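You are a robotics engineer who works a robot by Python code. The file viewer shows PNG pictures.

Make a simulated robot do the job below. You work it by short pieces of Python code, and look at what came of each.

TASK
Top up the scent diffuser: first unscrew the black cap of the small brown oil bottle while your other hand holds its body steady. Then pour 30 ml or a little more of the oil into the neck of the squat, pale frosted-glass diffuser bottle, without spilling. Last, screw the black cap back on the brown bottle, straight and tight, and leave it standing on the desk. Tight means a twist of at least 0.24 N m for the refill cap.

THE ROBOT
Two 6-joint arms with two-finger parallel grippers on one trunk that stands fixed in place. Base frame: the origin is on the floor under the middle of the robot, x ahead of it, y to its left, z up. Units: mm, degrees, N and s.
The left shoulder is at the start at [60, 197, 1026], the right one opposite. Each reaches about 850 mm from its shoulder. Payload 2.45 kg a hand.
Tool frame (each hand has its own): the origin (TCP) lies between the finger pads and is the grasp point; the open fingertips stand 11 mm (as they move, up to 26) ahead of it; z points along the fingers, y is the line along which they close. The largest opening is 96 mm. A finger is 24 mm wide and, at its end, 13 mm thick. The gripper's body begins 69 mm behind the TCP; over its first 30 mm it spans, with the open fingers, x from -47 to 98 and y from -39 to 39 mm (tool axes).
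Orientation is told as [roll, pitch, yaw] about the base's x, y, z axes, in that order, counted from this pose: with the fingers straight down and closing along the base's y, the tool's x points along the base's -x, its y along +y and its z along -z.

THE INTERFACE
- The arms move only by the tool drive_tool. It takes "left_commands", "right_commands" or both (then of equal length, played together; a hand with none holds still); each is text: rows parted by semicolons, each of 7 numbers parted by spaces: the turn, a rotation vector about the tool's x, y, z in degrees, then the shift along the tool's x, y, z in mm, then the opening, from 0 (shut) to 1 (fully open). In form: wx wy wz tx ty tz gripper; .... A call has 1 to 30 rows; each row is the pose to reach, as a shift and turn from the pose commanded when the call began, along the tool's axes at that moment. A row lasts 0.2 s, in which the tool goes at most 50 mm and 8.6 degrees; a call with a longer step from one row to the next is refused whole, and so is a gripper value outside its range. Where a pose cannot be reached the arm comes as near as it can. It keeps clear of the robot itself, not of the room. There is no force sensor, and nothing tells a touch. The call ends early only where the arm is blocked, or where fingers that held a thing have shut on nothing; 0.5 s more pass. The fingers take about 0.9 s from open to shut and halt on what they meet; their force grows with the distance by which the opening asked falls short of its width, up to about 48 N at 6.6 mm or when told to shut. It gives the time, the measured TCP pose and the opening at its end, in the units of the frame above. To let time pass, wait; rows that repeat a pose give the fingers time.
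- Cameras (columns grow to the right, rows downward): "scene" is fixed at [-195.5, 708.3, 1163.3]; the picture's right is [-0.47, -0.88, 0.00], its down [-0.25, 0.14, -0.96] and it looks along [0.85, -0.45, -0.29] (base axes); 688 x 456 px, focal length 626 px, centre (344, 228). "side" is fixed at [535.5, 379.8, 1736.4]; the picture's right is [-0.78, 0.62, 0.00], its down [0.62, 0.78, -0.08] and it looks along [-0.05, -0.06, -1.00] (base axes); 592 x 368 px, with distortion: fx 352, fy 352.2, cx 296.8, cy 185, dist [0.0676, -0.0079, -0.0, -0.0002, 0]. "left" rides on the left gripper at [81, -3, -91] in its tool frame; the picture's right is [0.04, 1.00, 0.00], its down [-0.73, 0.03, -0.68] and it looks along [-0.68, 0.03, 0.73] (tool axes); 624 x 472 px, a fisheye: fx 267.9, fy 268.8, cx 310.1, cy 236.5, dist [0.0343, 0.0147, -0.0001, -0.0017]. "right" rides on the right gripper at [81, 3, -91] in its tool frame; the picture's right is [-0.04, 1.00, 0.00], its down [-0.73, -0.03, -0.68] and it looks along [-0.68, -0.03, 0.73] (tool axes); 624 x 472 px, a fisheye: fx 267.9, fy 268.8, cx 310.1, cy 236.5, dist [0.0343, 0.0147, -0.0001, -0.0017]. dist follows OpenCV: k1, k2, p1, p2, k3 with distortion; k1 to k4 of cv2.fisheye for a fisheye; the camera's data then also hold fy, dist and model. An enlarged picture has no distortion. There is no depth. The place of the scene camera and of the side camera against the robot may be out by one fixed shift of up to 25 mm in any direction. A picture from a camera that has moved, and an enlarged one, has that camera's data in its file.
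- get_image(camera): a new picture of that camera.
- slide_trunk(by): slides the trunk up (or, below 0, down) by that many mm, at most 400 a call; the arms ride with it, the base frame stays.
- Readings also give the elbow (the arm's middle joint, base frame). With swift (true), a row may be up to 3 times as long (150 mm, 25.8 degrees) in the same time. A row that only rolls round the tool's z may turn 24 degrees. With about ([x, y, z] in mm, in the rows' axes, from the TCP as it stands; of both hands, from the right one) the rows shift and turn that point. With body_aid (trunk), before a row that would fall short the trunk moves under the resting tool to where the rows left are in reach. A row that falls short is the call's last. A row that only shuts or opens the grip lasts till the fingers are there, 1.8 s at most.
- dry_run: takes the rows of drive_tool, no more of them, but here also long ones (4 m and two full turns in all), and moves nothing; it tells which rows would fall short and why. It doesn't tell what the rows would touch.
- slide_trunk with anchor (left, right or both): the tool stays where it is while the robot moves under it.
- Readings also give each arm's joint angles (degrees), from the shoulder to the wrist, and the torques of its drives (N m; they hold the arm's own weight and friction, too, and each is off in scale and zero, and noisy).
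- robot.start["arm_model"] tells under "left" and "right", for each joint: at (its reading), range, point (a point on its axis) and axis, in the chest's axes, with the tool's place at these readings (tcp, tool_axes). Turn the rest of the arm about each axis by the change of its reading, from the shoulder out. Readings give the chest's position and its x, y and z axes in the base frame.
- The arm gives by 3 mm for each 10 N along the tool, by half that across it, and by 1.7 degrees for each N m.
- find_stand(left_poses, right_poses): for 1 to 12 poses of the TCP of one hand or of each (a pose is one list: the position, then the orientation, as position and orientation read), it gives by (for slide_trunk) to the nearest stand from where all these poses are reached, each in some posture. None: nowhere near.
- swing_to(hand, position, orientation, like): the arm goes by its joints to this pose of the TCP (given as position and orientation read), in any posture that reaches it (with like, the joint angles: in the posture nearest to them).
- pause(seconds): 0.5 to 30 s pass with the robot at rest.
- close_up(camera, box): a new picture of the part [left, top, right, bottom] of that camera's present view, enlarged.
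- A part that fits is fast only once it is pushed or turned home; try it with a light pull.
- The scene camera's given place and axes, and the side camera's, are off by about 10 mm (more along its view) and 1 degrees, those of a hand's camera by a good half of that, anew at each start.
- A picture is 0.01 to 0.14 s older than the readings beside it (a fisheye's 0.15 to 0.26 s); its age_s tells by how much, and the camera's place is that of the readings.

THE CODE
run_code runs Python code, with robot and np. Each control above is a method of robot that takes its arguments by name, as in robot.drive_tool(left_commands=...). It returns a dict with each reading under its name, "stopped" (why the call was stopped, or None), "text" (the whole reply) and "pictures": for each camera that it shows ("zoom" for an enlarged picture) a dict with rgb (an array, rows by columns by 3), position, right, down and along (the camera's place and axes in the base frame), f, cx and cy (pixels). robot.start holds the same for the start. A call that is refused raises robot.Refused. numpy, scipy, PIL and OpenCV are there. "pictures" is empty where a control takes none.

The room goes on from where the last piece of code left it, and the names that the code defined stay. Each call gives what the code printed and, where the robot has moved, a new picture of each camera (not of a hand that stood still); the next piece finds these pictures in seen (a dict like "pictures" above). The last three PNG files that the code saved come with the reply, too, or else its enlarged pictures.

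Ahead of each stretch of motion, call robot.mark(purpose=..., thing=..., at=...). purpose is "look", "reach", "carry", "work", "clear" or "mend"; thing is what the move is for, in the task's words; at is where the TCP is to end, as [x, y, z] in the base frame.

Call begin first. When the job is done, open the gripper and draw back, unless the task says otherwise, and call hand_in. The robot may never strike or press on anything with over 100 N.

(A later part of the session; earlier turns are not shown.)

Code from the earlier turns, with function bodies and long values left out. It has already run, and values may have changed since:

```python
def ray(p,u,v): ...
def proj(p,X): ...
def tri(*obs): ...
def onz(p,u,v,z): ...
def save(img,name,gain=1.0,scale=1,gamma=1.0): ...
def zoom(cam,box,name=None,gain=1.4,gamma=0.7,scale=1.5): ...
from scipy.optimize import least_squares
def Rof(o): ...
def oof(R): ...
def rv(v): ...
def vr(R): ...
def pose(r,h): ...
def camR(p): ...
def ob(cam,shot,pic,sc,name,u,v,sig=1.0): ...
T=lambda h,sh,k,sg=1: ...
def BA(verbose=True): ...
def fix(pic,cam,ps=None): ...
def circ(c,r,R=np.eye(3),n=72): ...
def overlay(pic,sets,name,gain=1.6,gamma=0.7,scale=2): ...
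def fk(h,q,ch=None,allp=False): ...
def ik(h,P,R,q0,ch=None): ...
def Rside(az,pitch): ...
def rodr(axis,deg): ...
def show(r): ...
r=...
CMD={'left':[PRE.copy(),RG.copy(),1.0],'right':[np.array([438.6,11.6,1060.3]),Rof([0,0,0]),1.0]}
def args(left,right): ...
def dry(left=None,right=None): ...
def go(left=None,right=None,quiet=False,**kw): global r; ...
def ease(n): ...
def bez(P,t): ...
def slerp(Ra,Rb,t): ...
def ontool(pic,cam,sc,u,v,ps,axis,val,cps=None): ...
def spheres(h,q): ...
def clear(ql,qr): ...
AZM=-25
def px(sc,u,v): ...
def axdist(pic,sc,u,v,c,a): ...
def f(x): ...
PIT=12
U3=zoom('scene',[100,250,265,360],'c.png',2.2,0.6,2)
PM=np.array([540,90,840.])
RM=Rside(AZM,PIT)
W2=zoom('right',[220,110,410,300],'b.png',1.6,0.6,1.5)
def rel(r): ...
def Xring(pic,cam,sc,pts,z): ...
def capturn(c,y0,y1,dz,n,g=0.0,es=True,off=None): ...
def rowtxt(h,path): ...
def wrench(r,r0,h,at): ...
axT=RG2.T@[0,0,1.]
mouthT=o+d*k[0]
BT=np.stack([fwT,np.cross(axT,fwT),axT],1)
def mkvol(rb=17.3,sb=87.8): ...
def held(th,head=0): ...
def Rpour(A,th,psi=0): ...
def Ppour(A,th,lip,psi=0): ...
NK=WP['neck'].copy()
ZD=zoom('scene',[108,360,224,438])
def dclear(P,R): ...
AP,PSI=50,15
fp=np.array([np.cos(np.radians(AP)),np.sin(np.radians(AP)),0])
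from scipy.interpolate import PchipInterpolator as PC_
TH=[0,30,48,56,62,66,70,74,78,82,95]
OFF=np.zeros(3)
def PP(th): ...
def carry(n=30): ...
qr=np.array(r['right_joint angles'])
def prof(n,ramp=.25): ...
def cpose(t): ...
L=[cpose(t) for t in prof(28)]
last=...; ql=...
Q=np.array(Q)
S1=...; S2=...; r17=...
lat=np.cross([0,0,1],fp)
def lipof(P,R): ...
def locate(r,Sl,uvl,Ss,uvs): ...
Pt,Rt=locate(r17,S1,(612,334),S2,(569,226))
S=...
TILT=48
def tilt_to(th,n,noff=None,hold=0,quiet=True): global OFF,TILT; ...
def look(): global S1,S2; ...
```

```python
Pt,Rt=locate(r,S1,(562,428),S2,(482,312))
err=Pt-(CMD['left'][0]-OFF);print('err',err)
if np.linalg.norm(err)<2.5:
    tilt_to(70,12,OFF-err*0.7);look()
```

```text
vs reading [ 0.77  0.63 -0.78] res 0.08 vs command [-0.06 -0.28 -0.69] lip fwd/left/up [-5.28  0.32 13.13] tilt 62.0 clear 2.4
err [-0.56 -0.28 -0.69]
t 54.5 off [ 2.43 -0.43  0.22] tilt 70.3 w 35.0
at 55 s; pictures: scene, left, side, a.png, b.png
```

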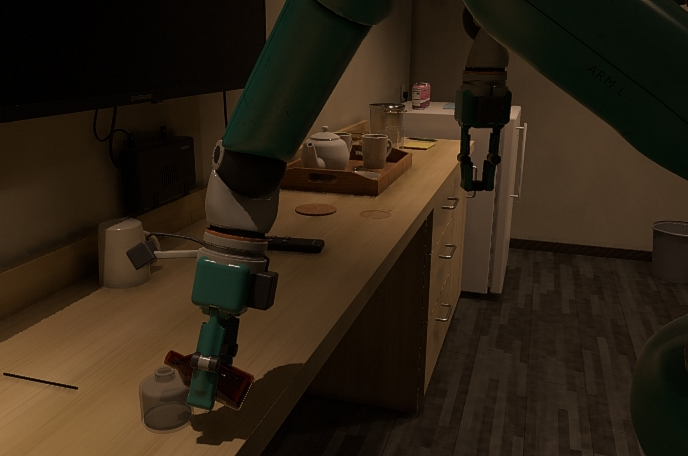

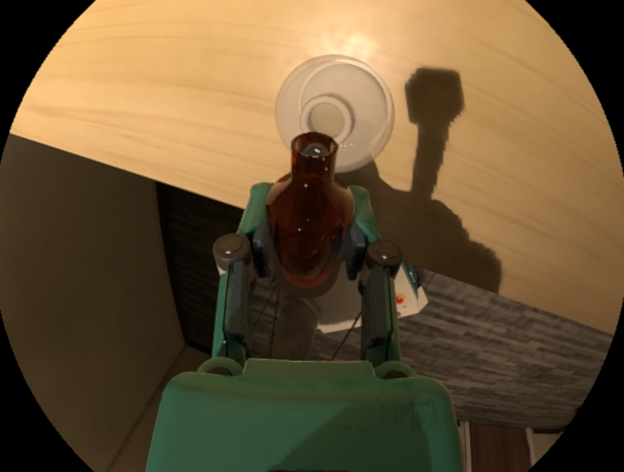

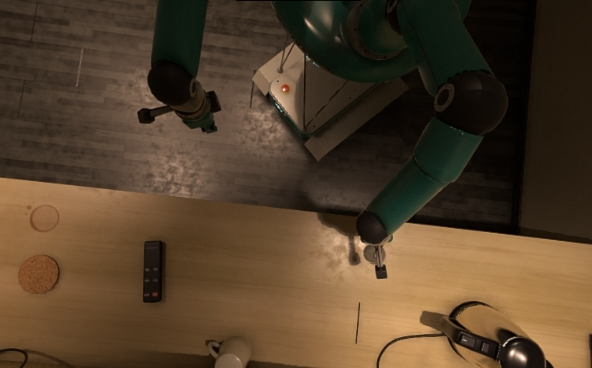

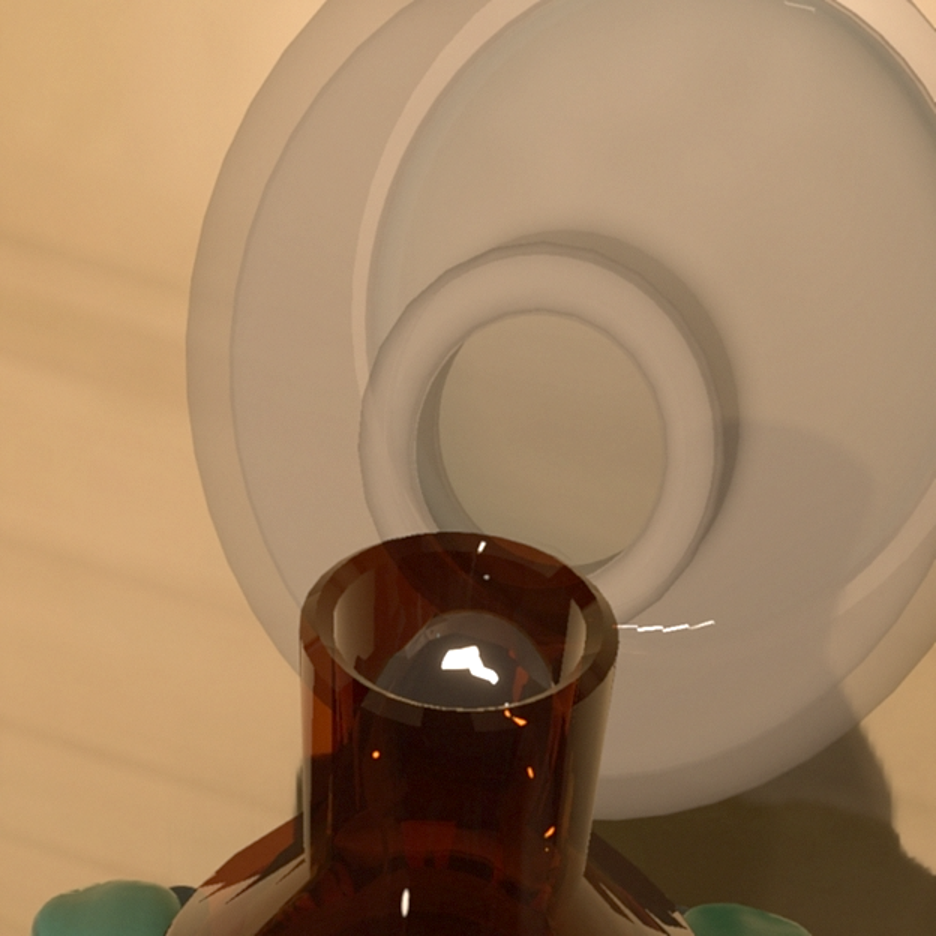

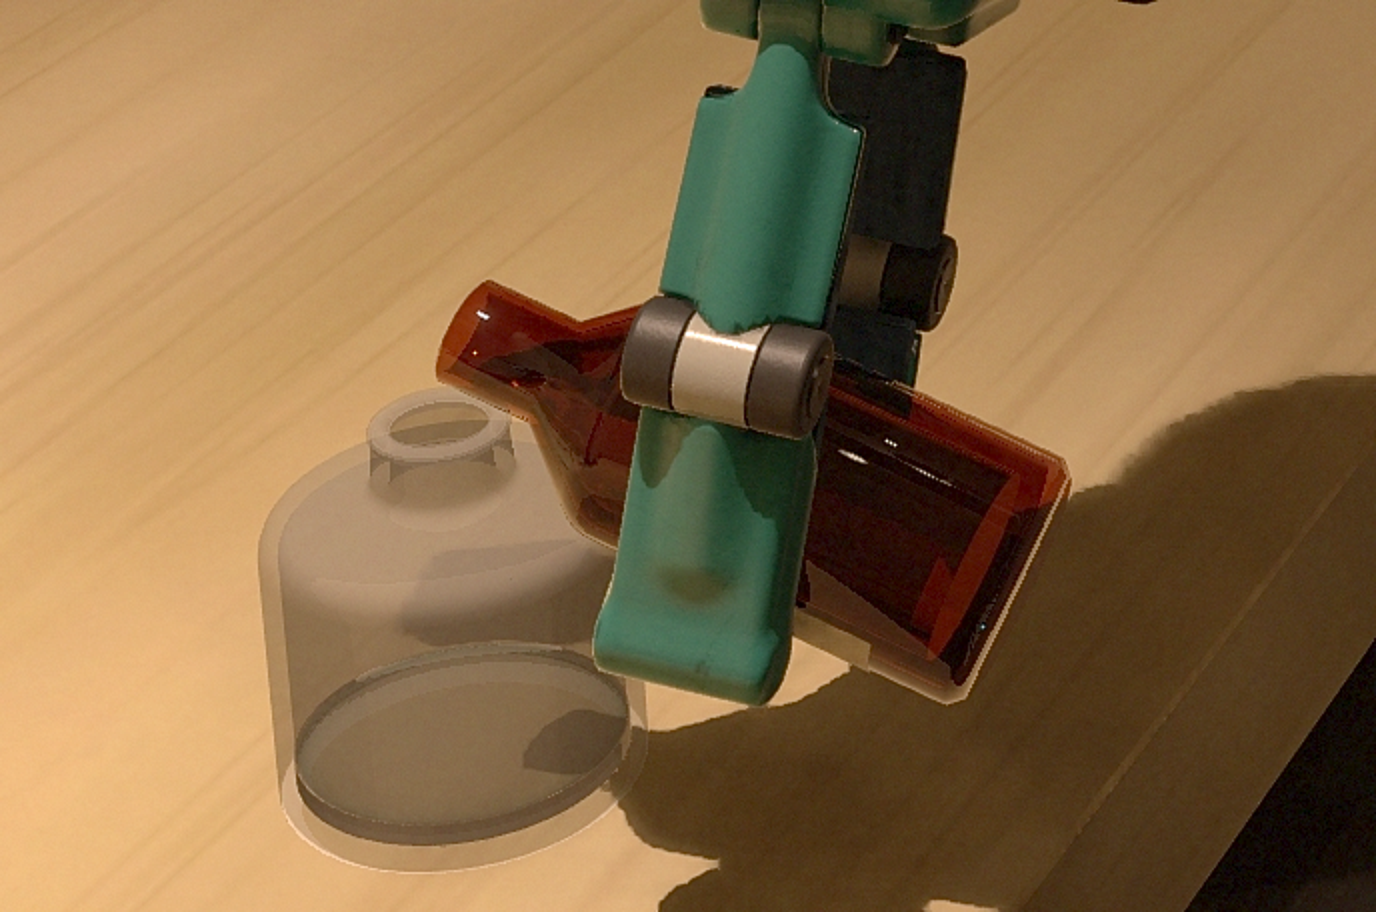

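```python
Pt,Rt=locate(r,S1,(540,442),S2,(468,334))
err=Pt-(CMD['left'][0]-OFF);print('err',err)
if np.linalg.norm(err)<3.5:
    tilt_to(76,12,OFF-err*0.5);look()
```

```text
vs reading [-2.08  0.4  -0.83] res 0.11 vs command [ 0.36 -0.03 -0.62] lip fwd/left/up [-3.36 -0.    8.62] tilt 70.3 clear 2.1
err [ 0.25  0.16 -0.13]
t 57.5 off [ 0.05 -1.26  0.2 ] tilt 76.1 w 35.0
at 59 s; pictures: scene, left, side, a.png, b.png
```

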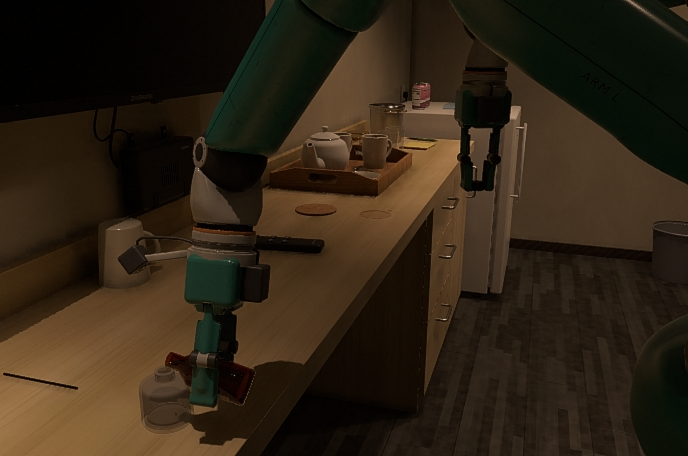

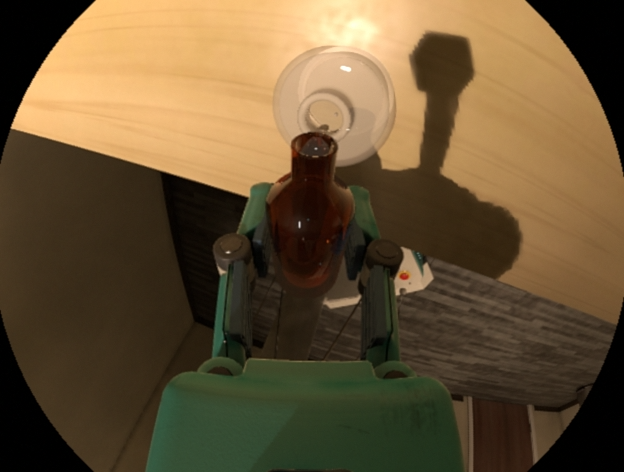

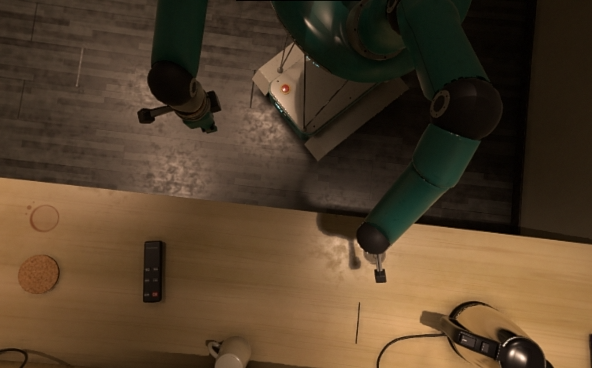

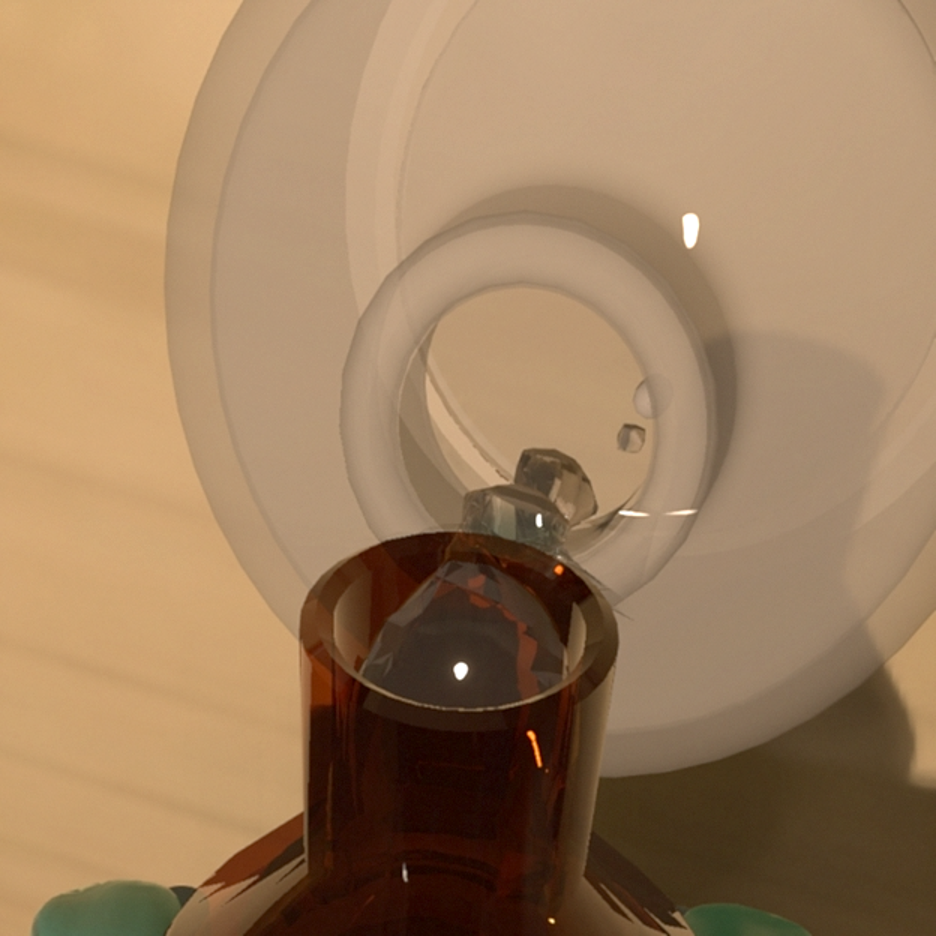

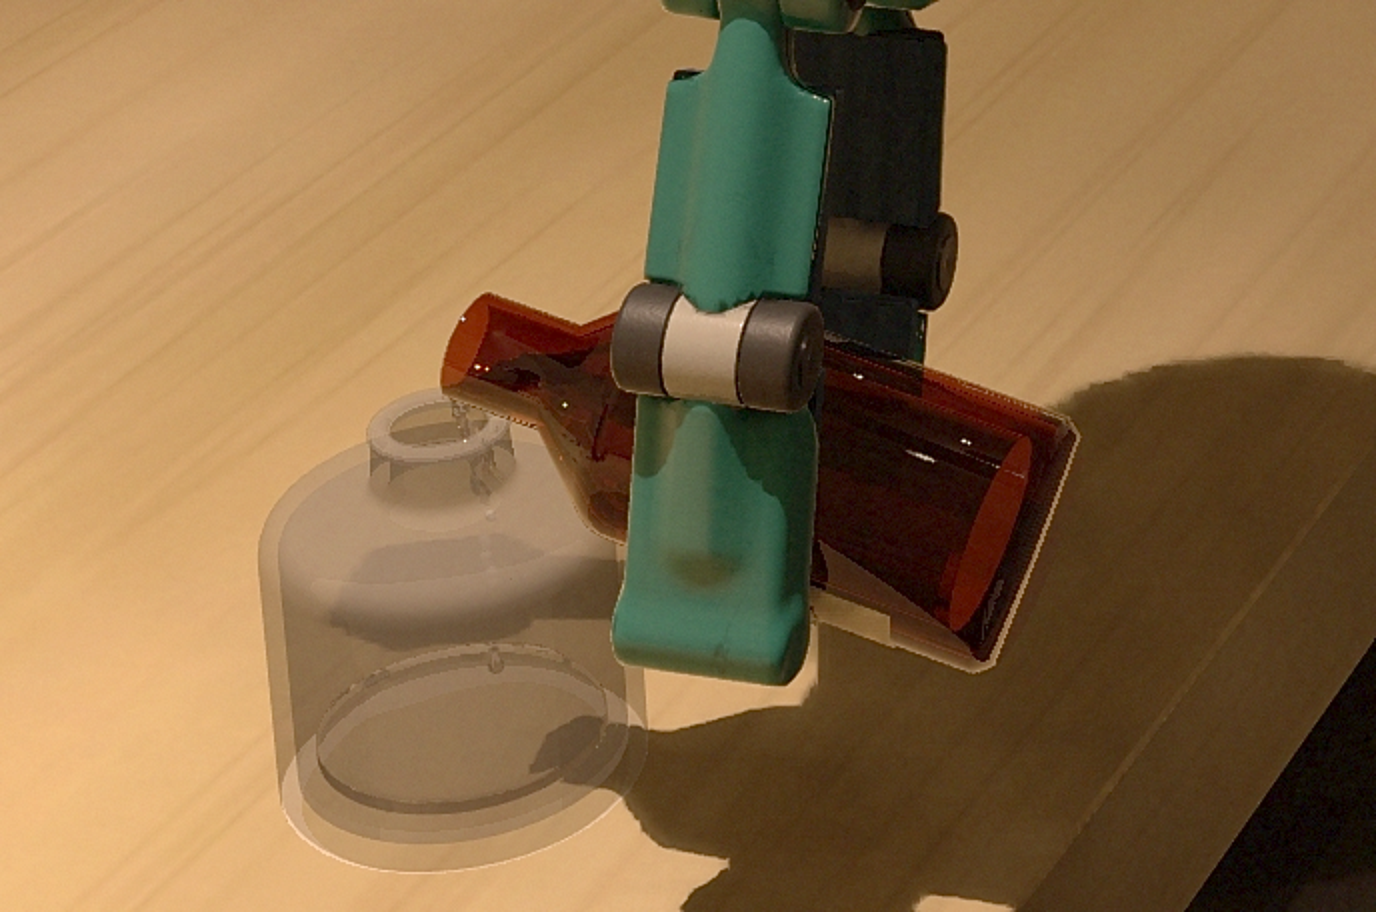

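```python
Pt,Rt=locate(r,S1,(526,414),S2,(466,343))
err=Pt-(CMD['left'][0]-OFF);print('err',err)
tilt_to(80,14,OFF-err*0.5+fp*2.0)
S1=zoom('left',[255,70,375,190],'a.png',1.4,0.8,1.5);S4=zoom('scene',[100,348,232,436],'b.png',2.5,0.7,2)
```

```text
vs reading [0.44 0.68 0.14] res 0.51 vs command [ 0.5  -0.58  0.33] lip fwd/left/up [-3.88 -0.39  6.86] tilt 76.1 clear 3.9
err [ 0.27 -0.47  0.88]
t 65.7 off [-0.47 -0.67  0.06] tilt 80.0 w 35.0
at 68 s; pictures: scene, left, side, a.png, b.png
```

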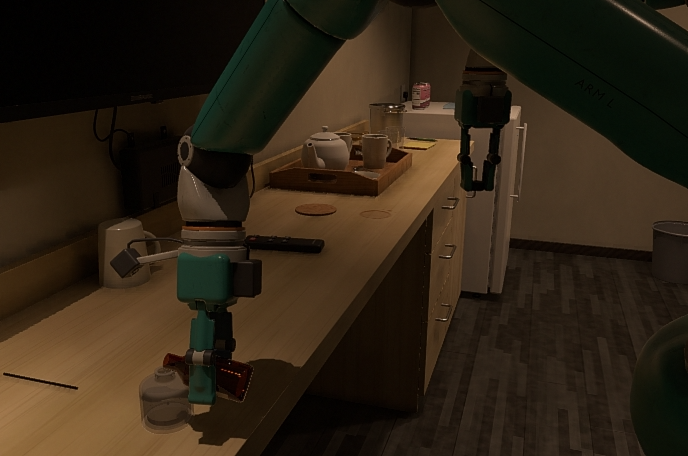

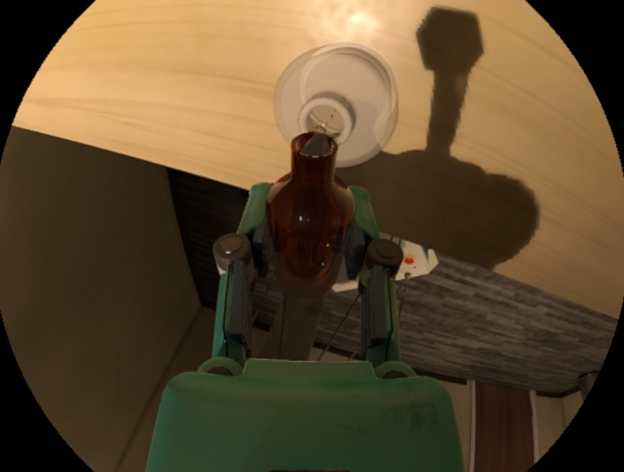

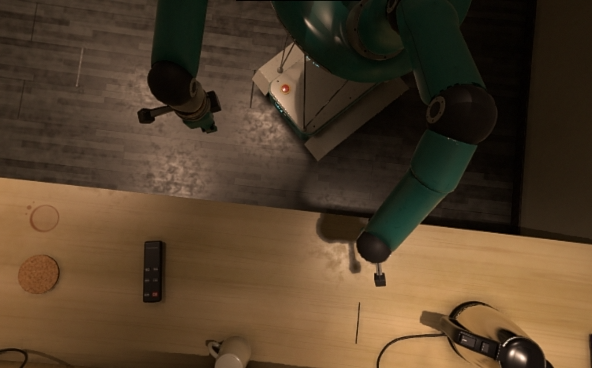

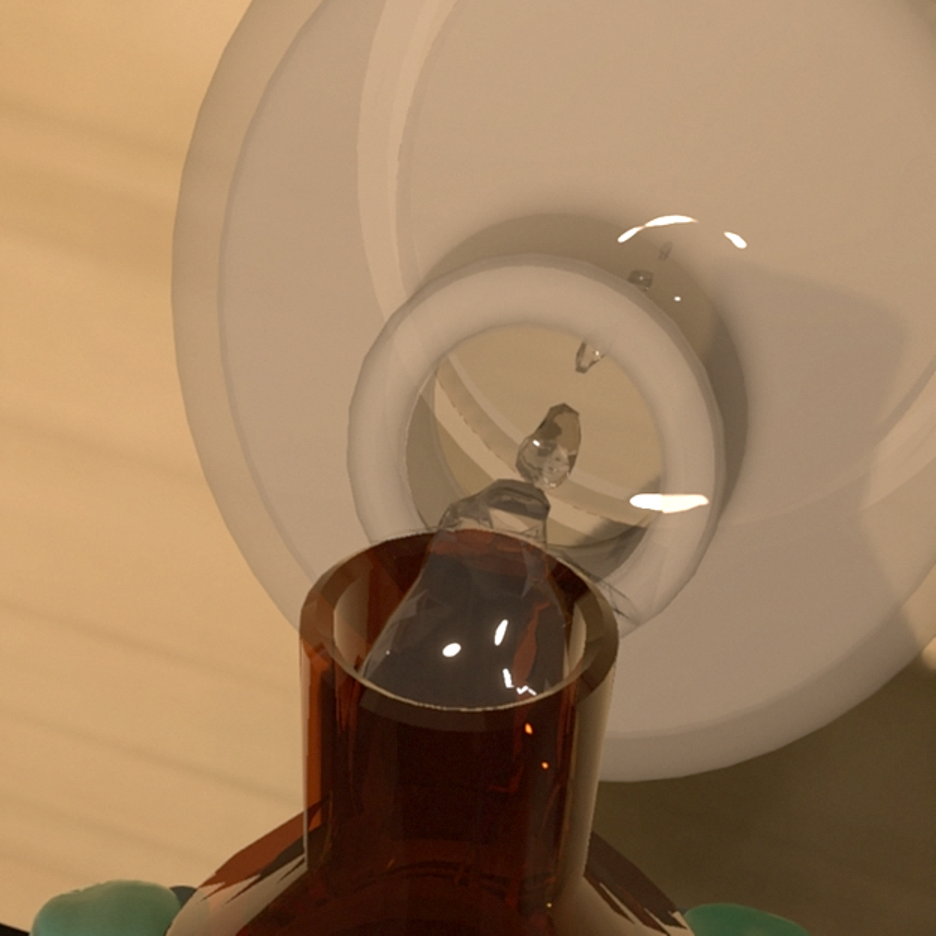

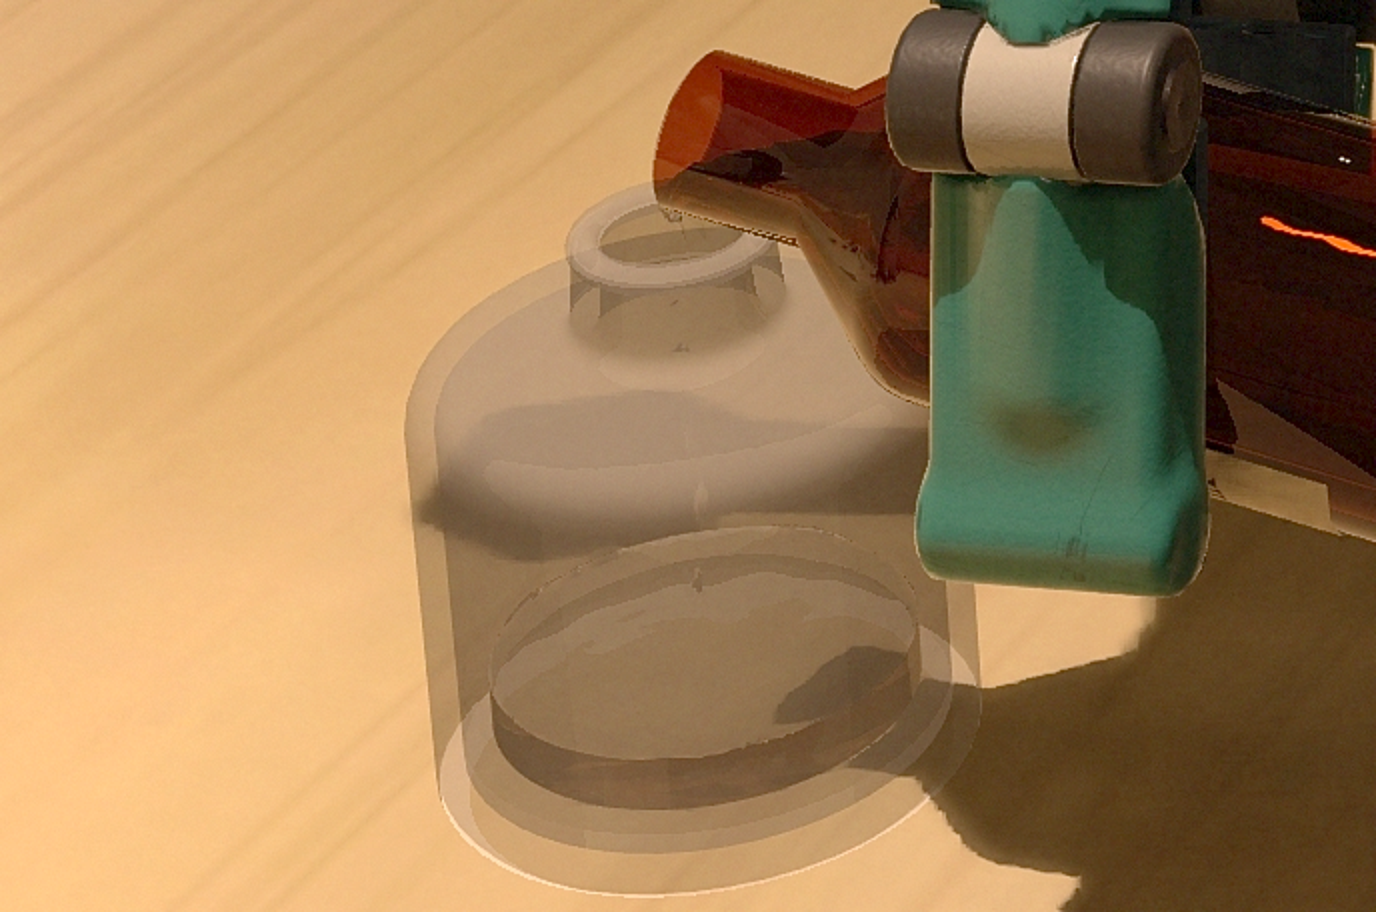

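```python
tilt_to(86,24)
S1=zoom('left',[255,70,375,190],'a.png',1.4,0.8,1.5);S5=zoom('scene',[100,348,232,436],'b.png',2.5,0.7,2)
def ringfit(pic,pts,r0=21,z0=765):
    f_=fix(pic,'scene');Rs=[ray(f_,*px(2,u,v)) for u,v in pts]
    def f(x): return [np.linalg.norm((o+d*(x[1]-o[2])/d[2]-NK)[:2])-x[0] for o,d in Rs]
    q=least_squares(f,[r0,z0]);return q.x,q.fun
print('top',ringfit(S4,[(491,690),(919,622),(650,760),(790,526)]),'bottom',ringfit(S4,[(494,740),(660,809),(800,783)]))
```

```text
t 75.1 off [ 0.53 -1.09  0.03] tilt 85.8 w 35.0
top (array([ 21.33, 764.19]), array([-0.1 , -0.09,  0.1 ,  0.08])) bottom (array([ 21.4 , 758.54]), array([-0.  , -0.09,  0.1 ]))
at 77 s; pictures: scene, left, side, a.png, b.png
```

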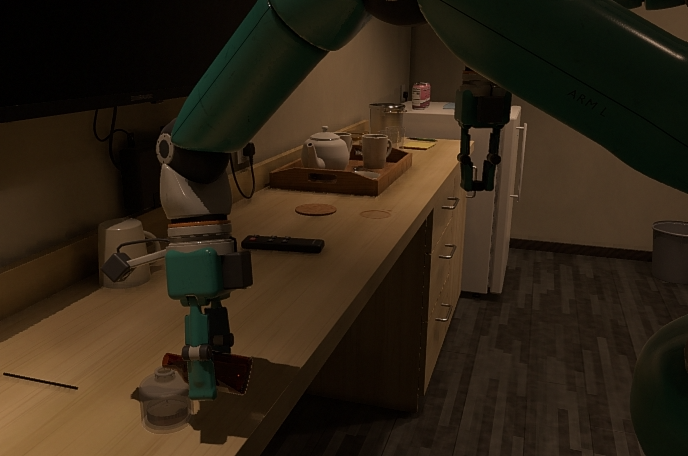

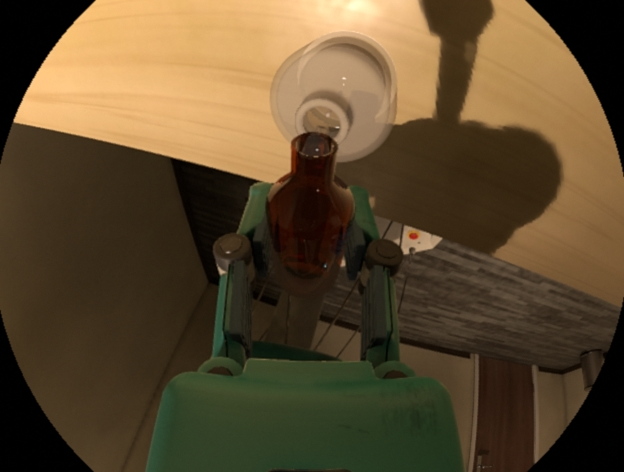

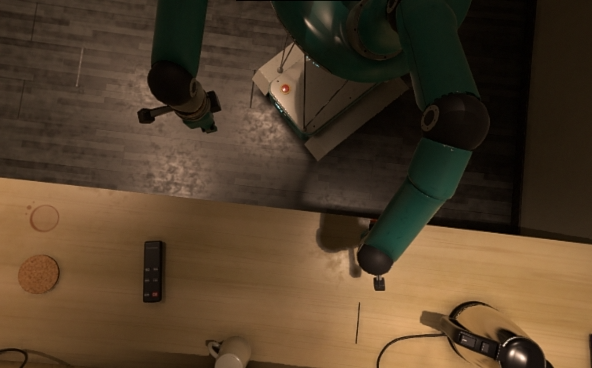

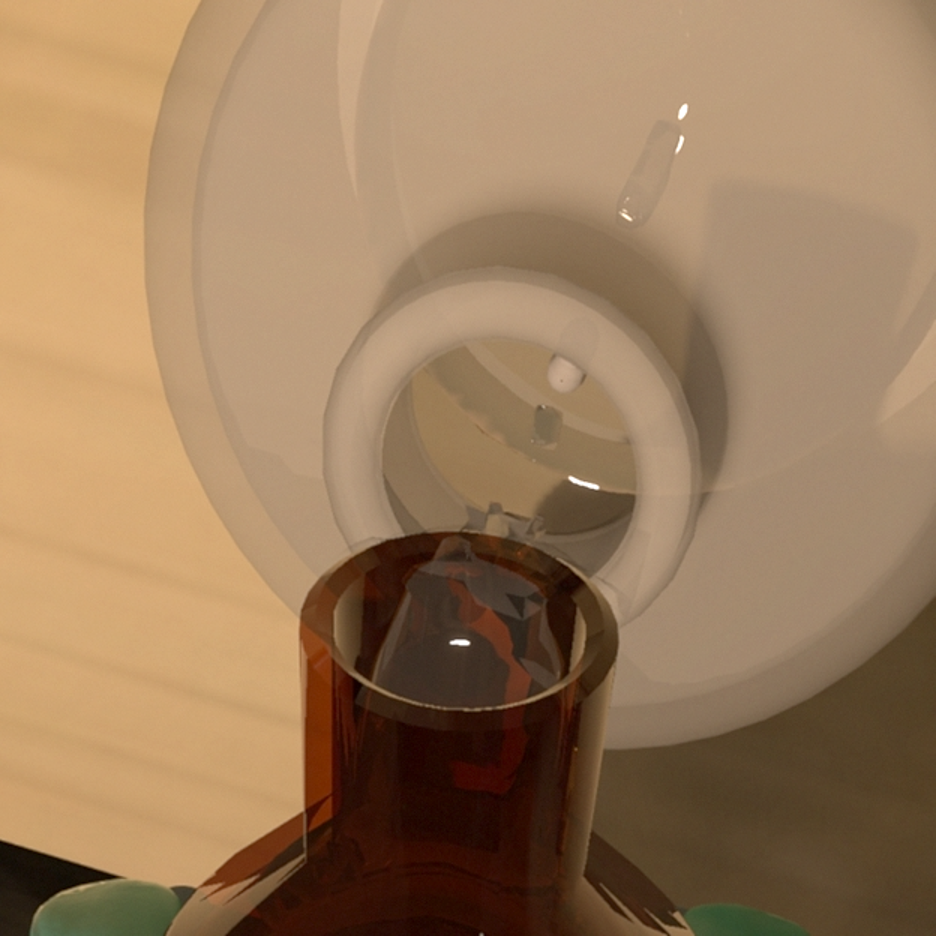

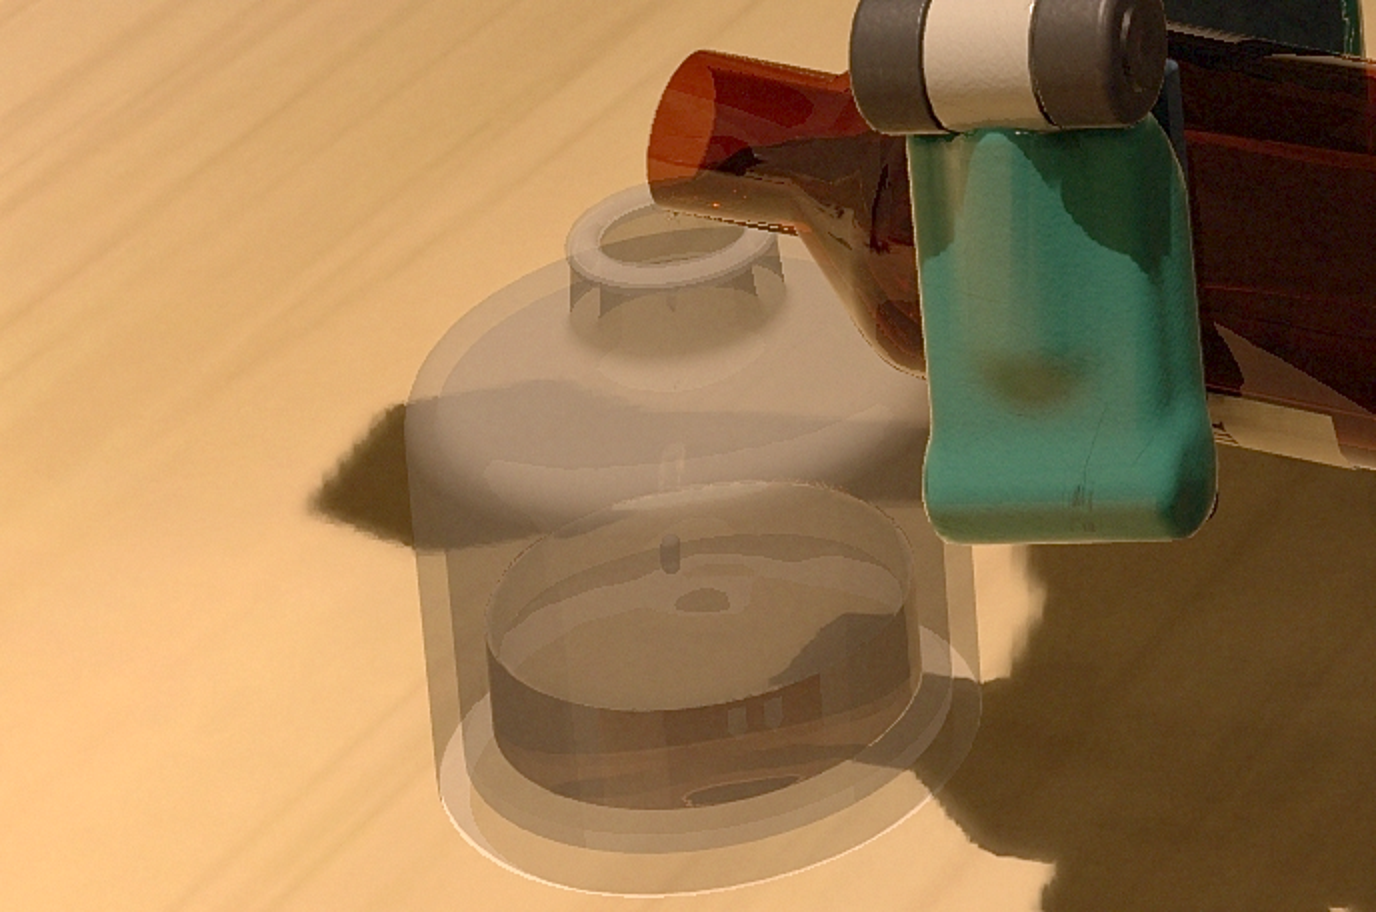

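```python
tilt_to(91,20)
S6=zoom('scene',[100,348,232,436],'b.png',2.5,0.7,2);S1=zoom('left',[255,70,375,190],'a.png',1.4,0.8,1.5)
print('top',ringfit(S5,[(486,645),(915,580),(650,711),(790,481)]))
f_=fix(S5,'scene')
for z in(770,774,776,778,780): 
    uv=(proj(f_,circ([NK[0],NK[1],z],21.35,n=360))+.5)*2-.5;print(z,uv[uv[:,1].argmax()])
```

```text
t 84.6 off [-0.53 -1.22  0.5 ] tilt 91.0 w 35.0
top (array([ 21.31, 769.65]), array([ 0.06, -0.05, -0.01, -0.01]))
770 [645.63 708.14]
774 [642.64 672.59]
776 [641.14 654.76]
778 [639.63 636.91]
780 [638.13 619.02]
at 87 s; pictures: scene, left, side, b.png, a.png
```

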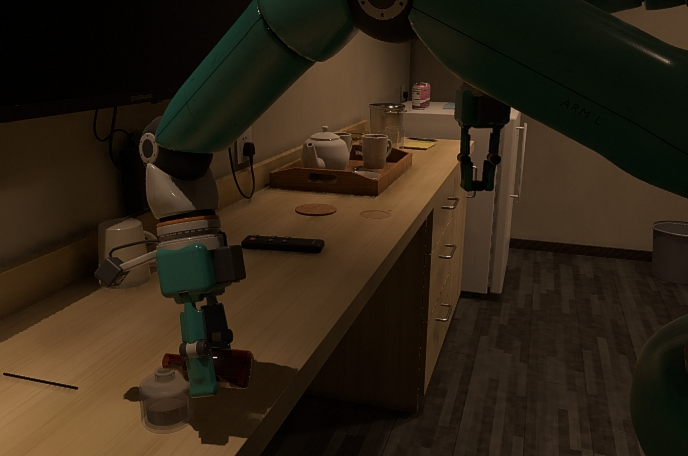

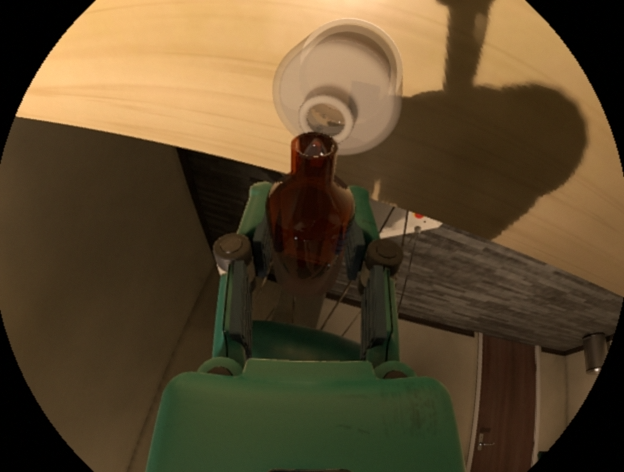

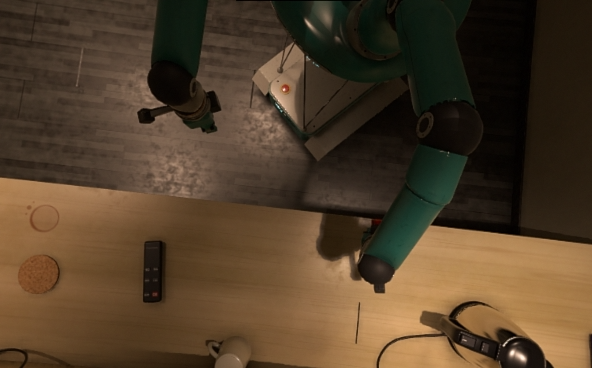

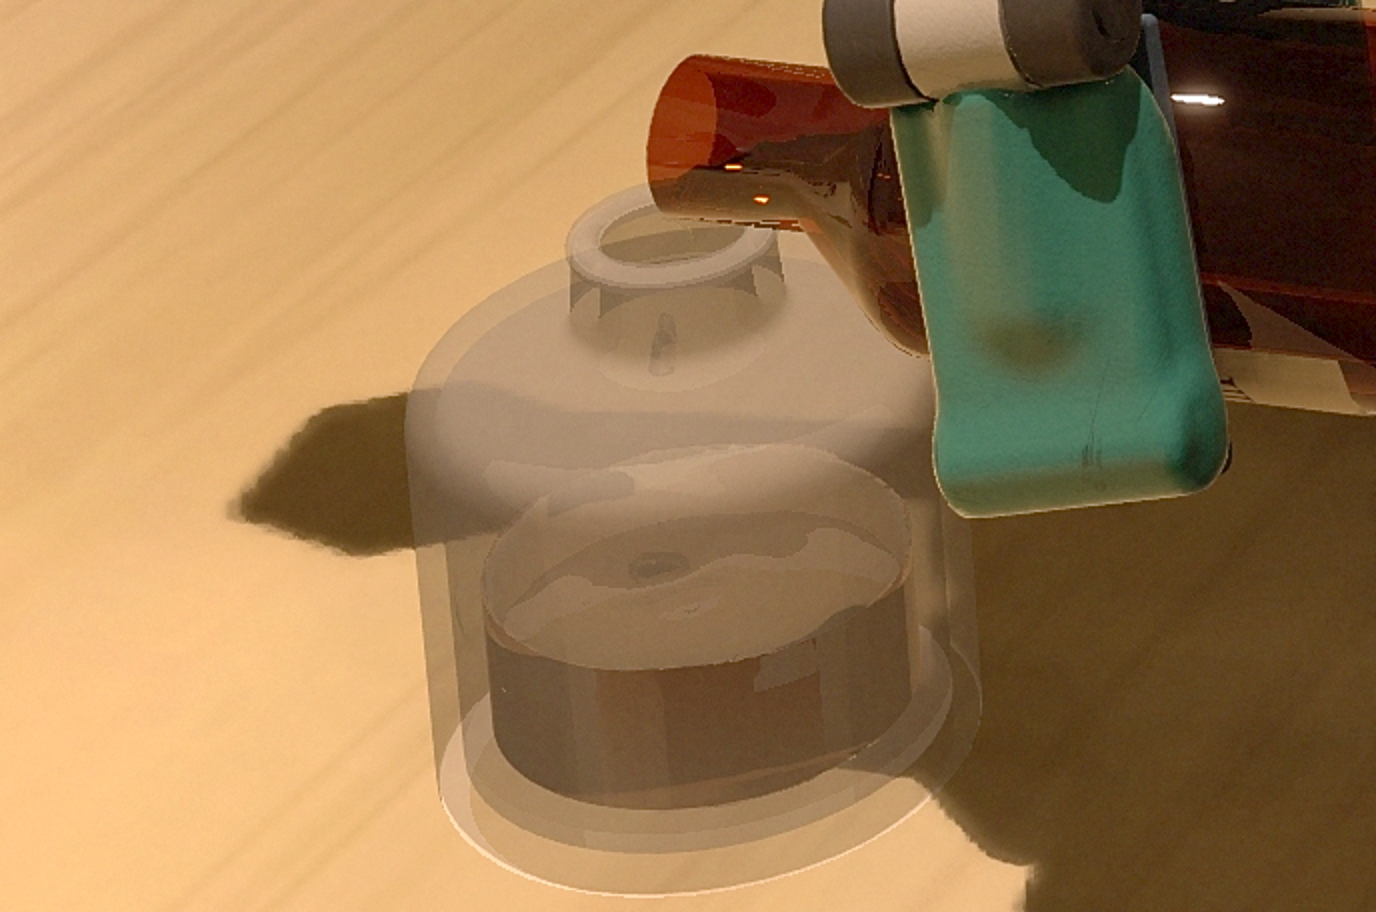

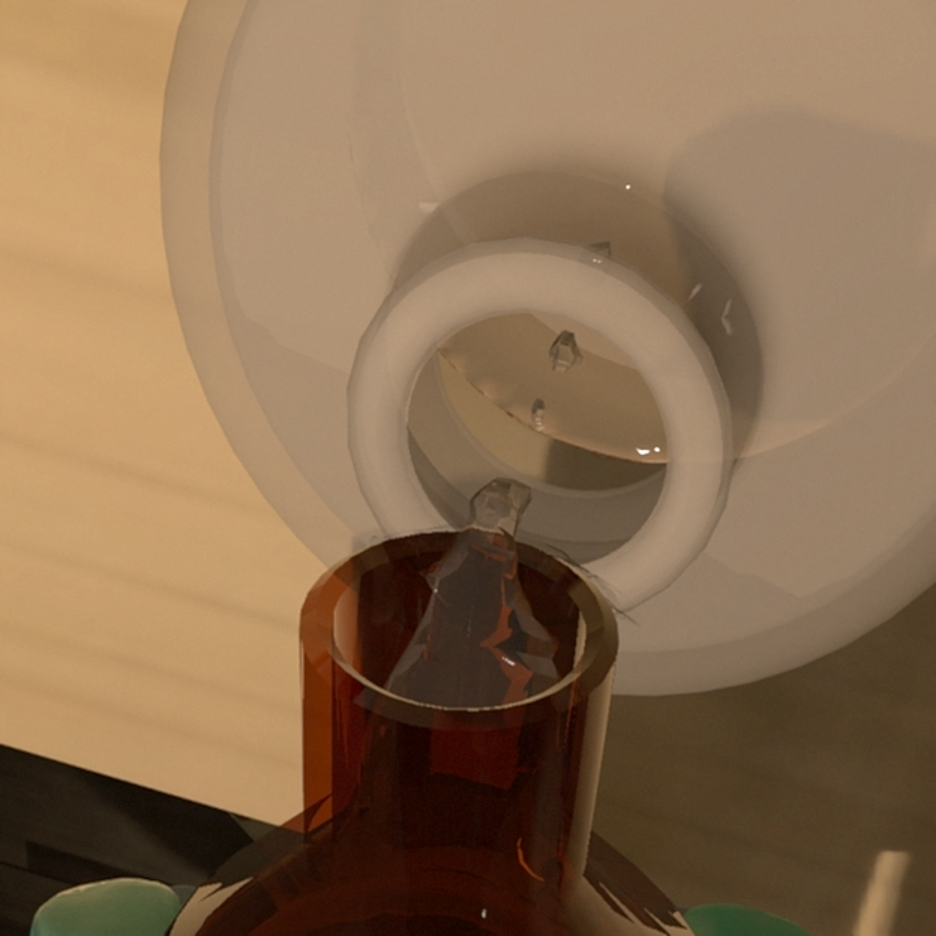

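```python
tilt_to(92.5,8)
S7=zoom('scene',[100,348,232,436],'b.png',2.5,0.7,2);S8=zoom('scene',[150,325,270,405],'a.png',3.5,0.6,2);S9=zoom('left',[225,105,405,305],'c.png',2.5,0.6,1.5)
```

```text
t 92.3 off [ 0.21 -1.41  0.72] tilt 92.7 w 35.0
at 93 s; pictures: scene, side, b.png, a.png, c.png
```

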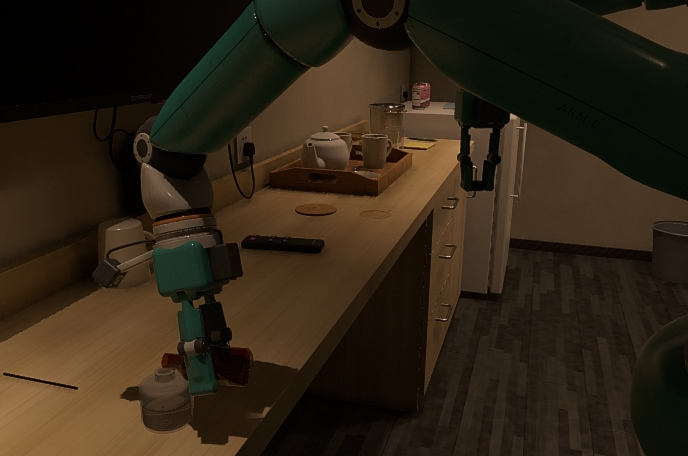

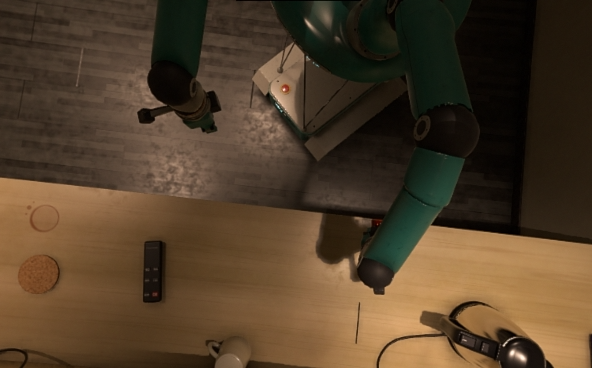

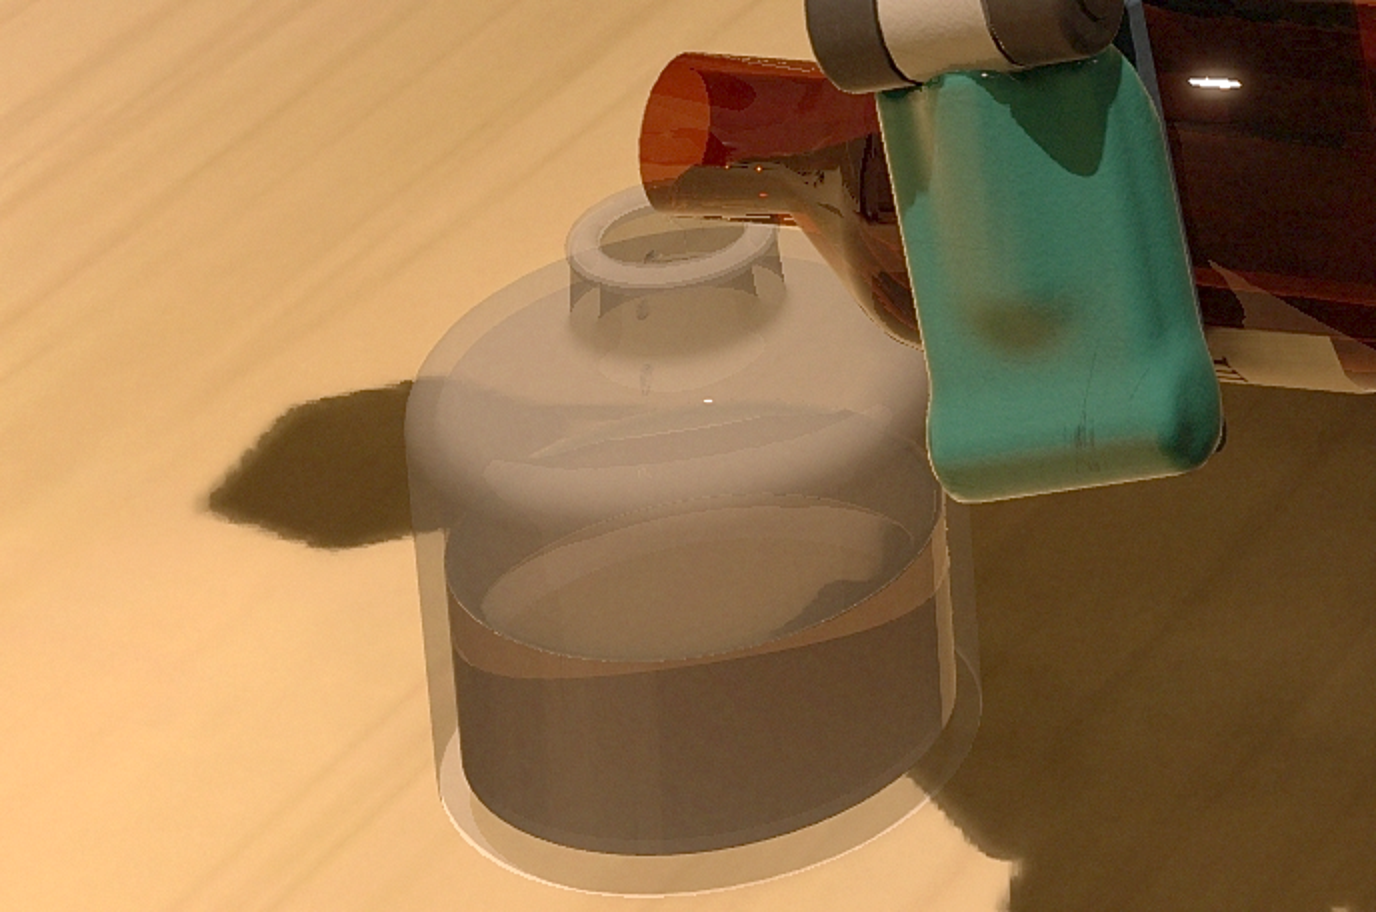

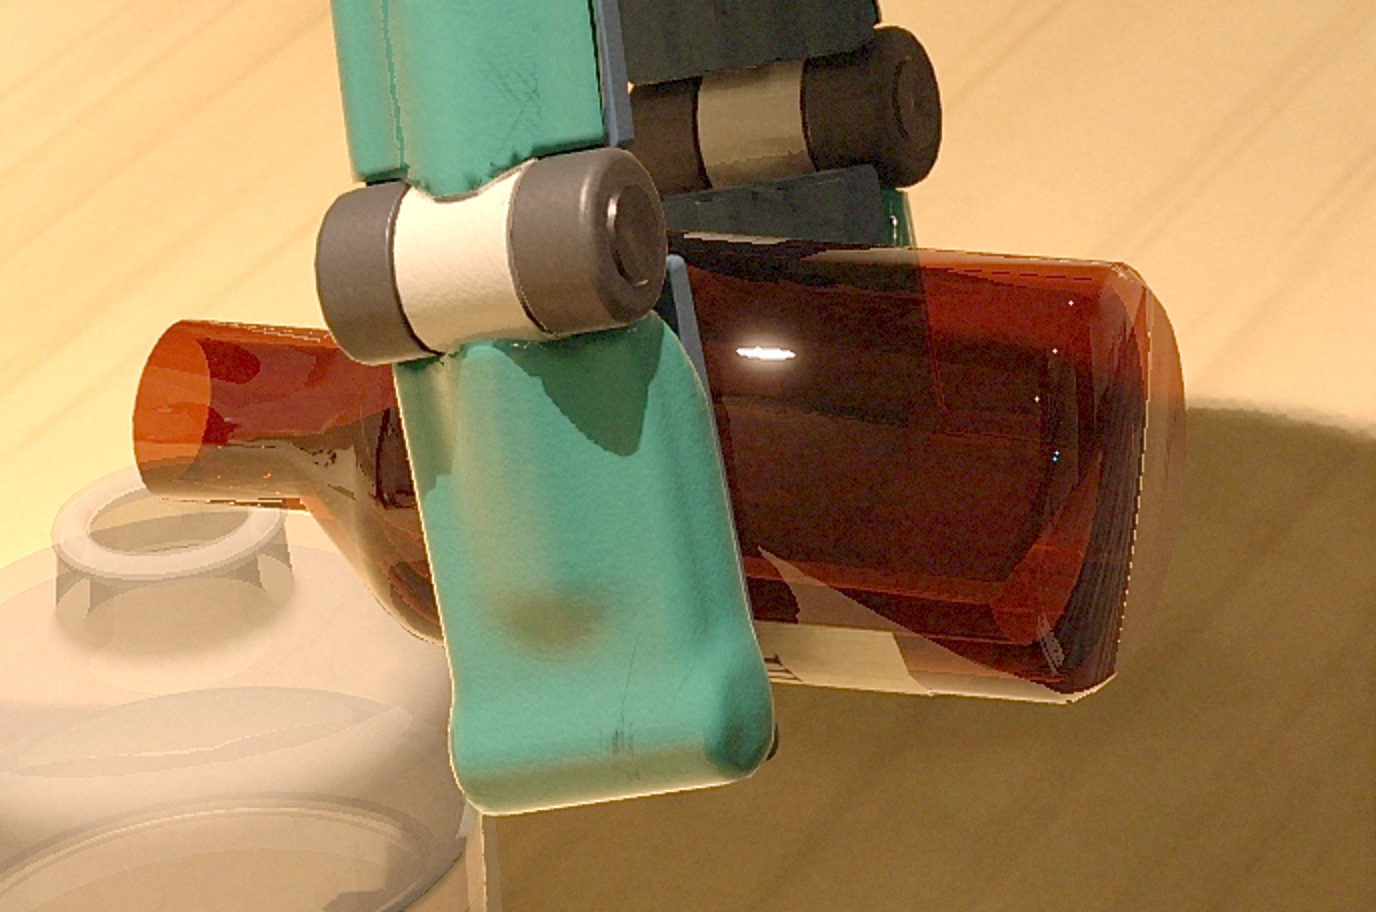

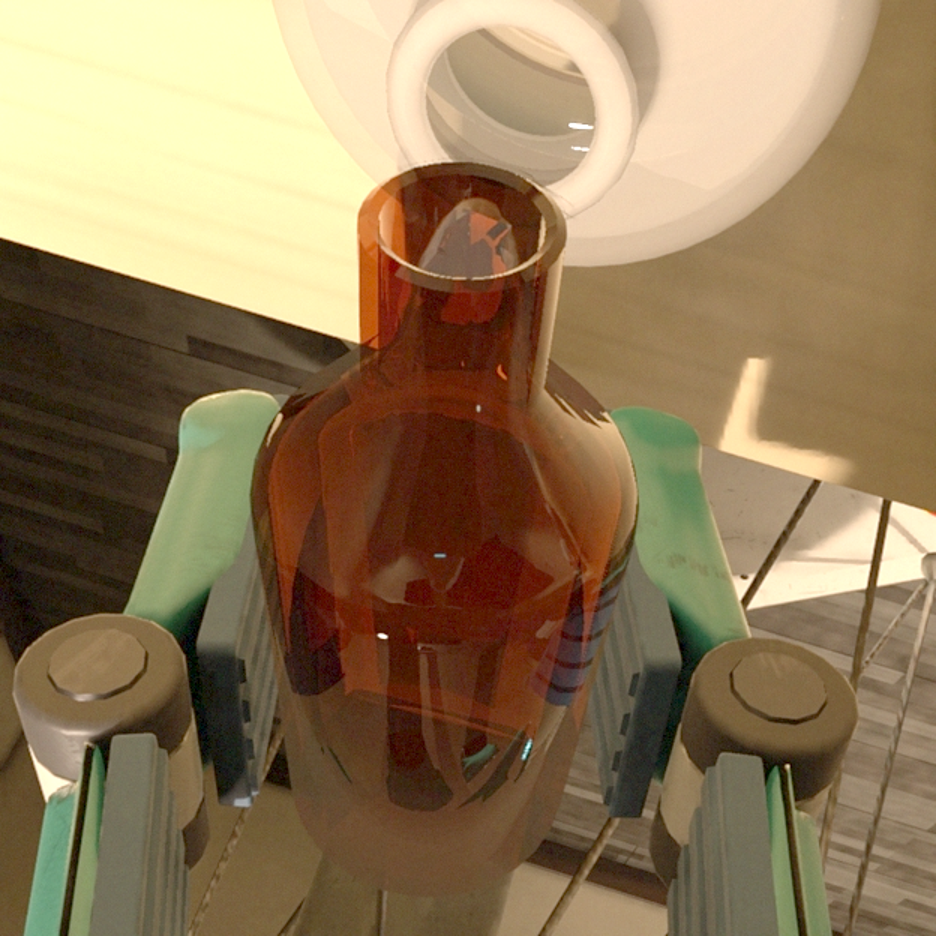

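```python
ZD2=zoom('scene',[108,360,224,438],'a.png',2.5,0.7,2)
print('start top',ringfit(ZD,[(431,690),(987,600),(640,791),(790,487)],24,758),'bottom',ringfit(ZD,[(434,725),(640,825),(850,779),(989,645)],24,755))
print('now top',ringfit(S7,[(445,565),(630,661),(800,628),(939,510),(500,633)],24,777))
save(W2['rgb'][140:400,160:350],'b.png',4,4,0.7)
save(U3['rgb'][40:380,170:370],'c.png',4,3.5,0.7)
```

```text
start top (array([ 24.31, 758.66]), array([ 0.1 , -0.03, -0.04, -0.03])) bottom (array([ 24.4 , 755.46]), array([ 0.06,  0.19, -0.2 , -0.05]))
now top (array([ 24.21, 777.31]), array([ 0.13,  0.26, -0.24, -0.14, -0.02]))
at 93 s; pictures: a.png, b.png, c.png
```

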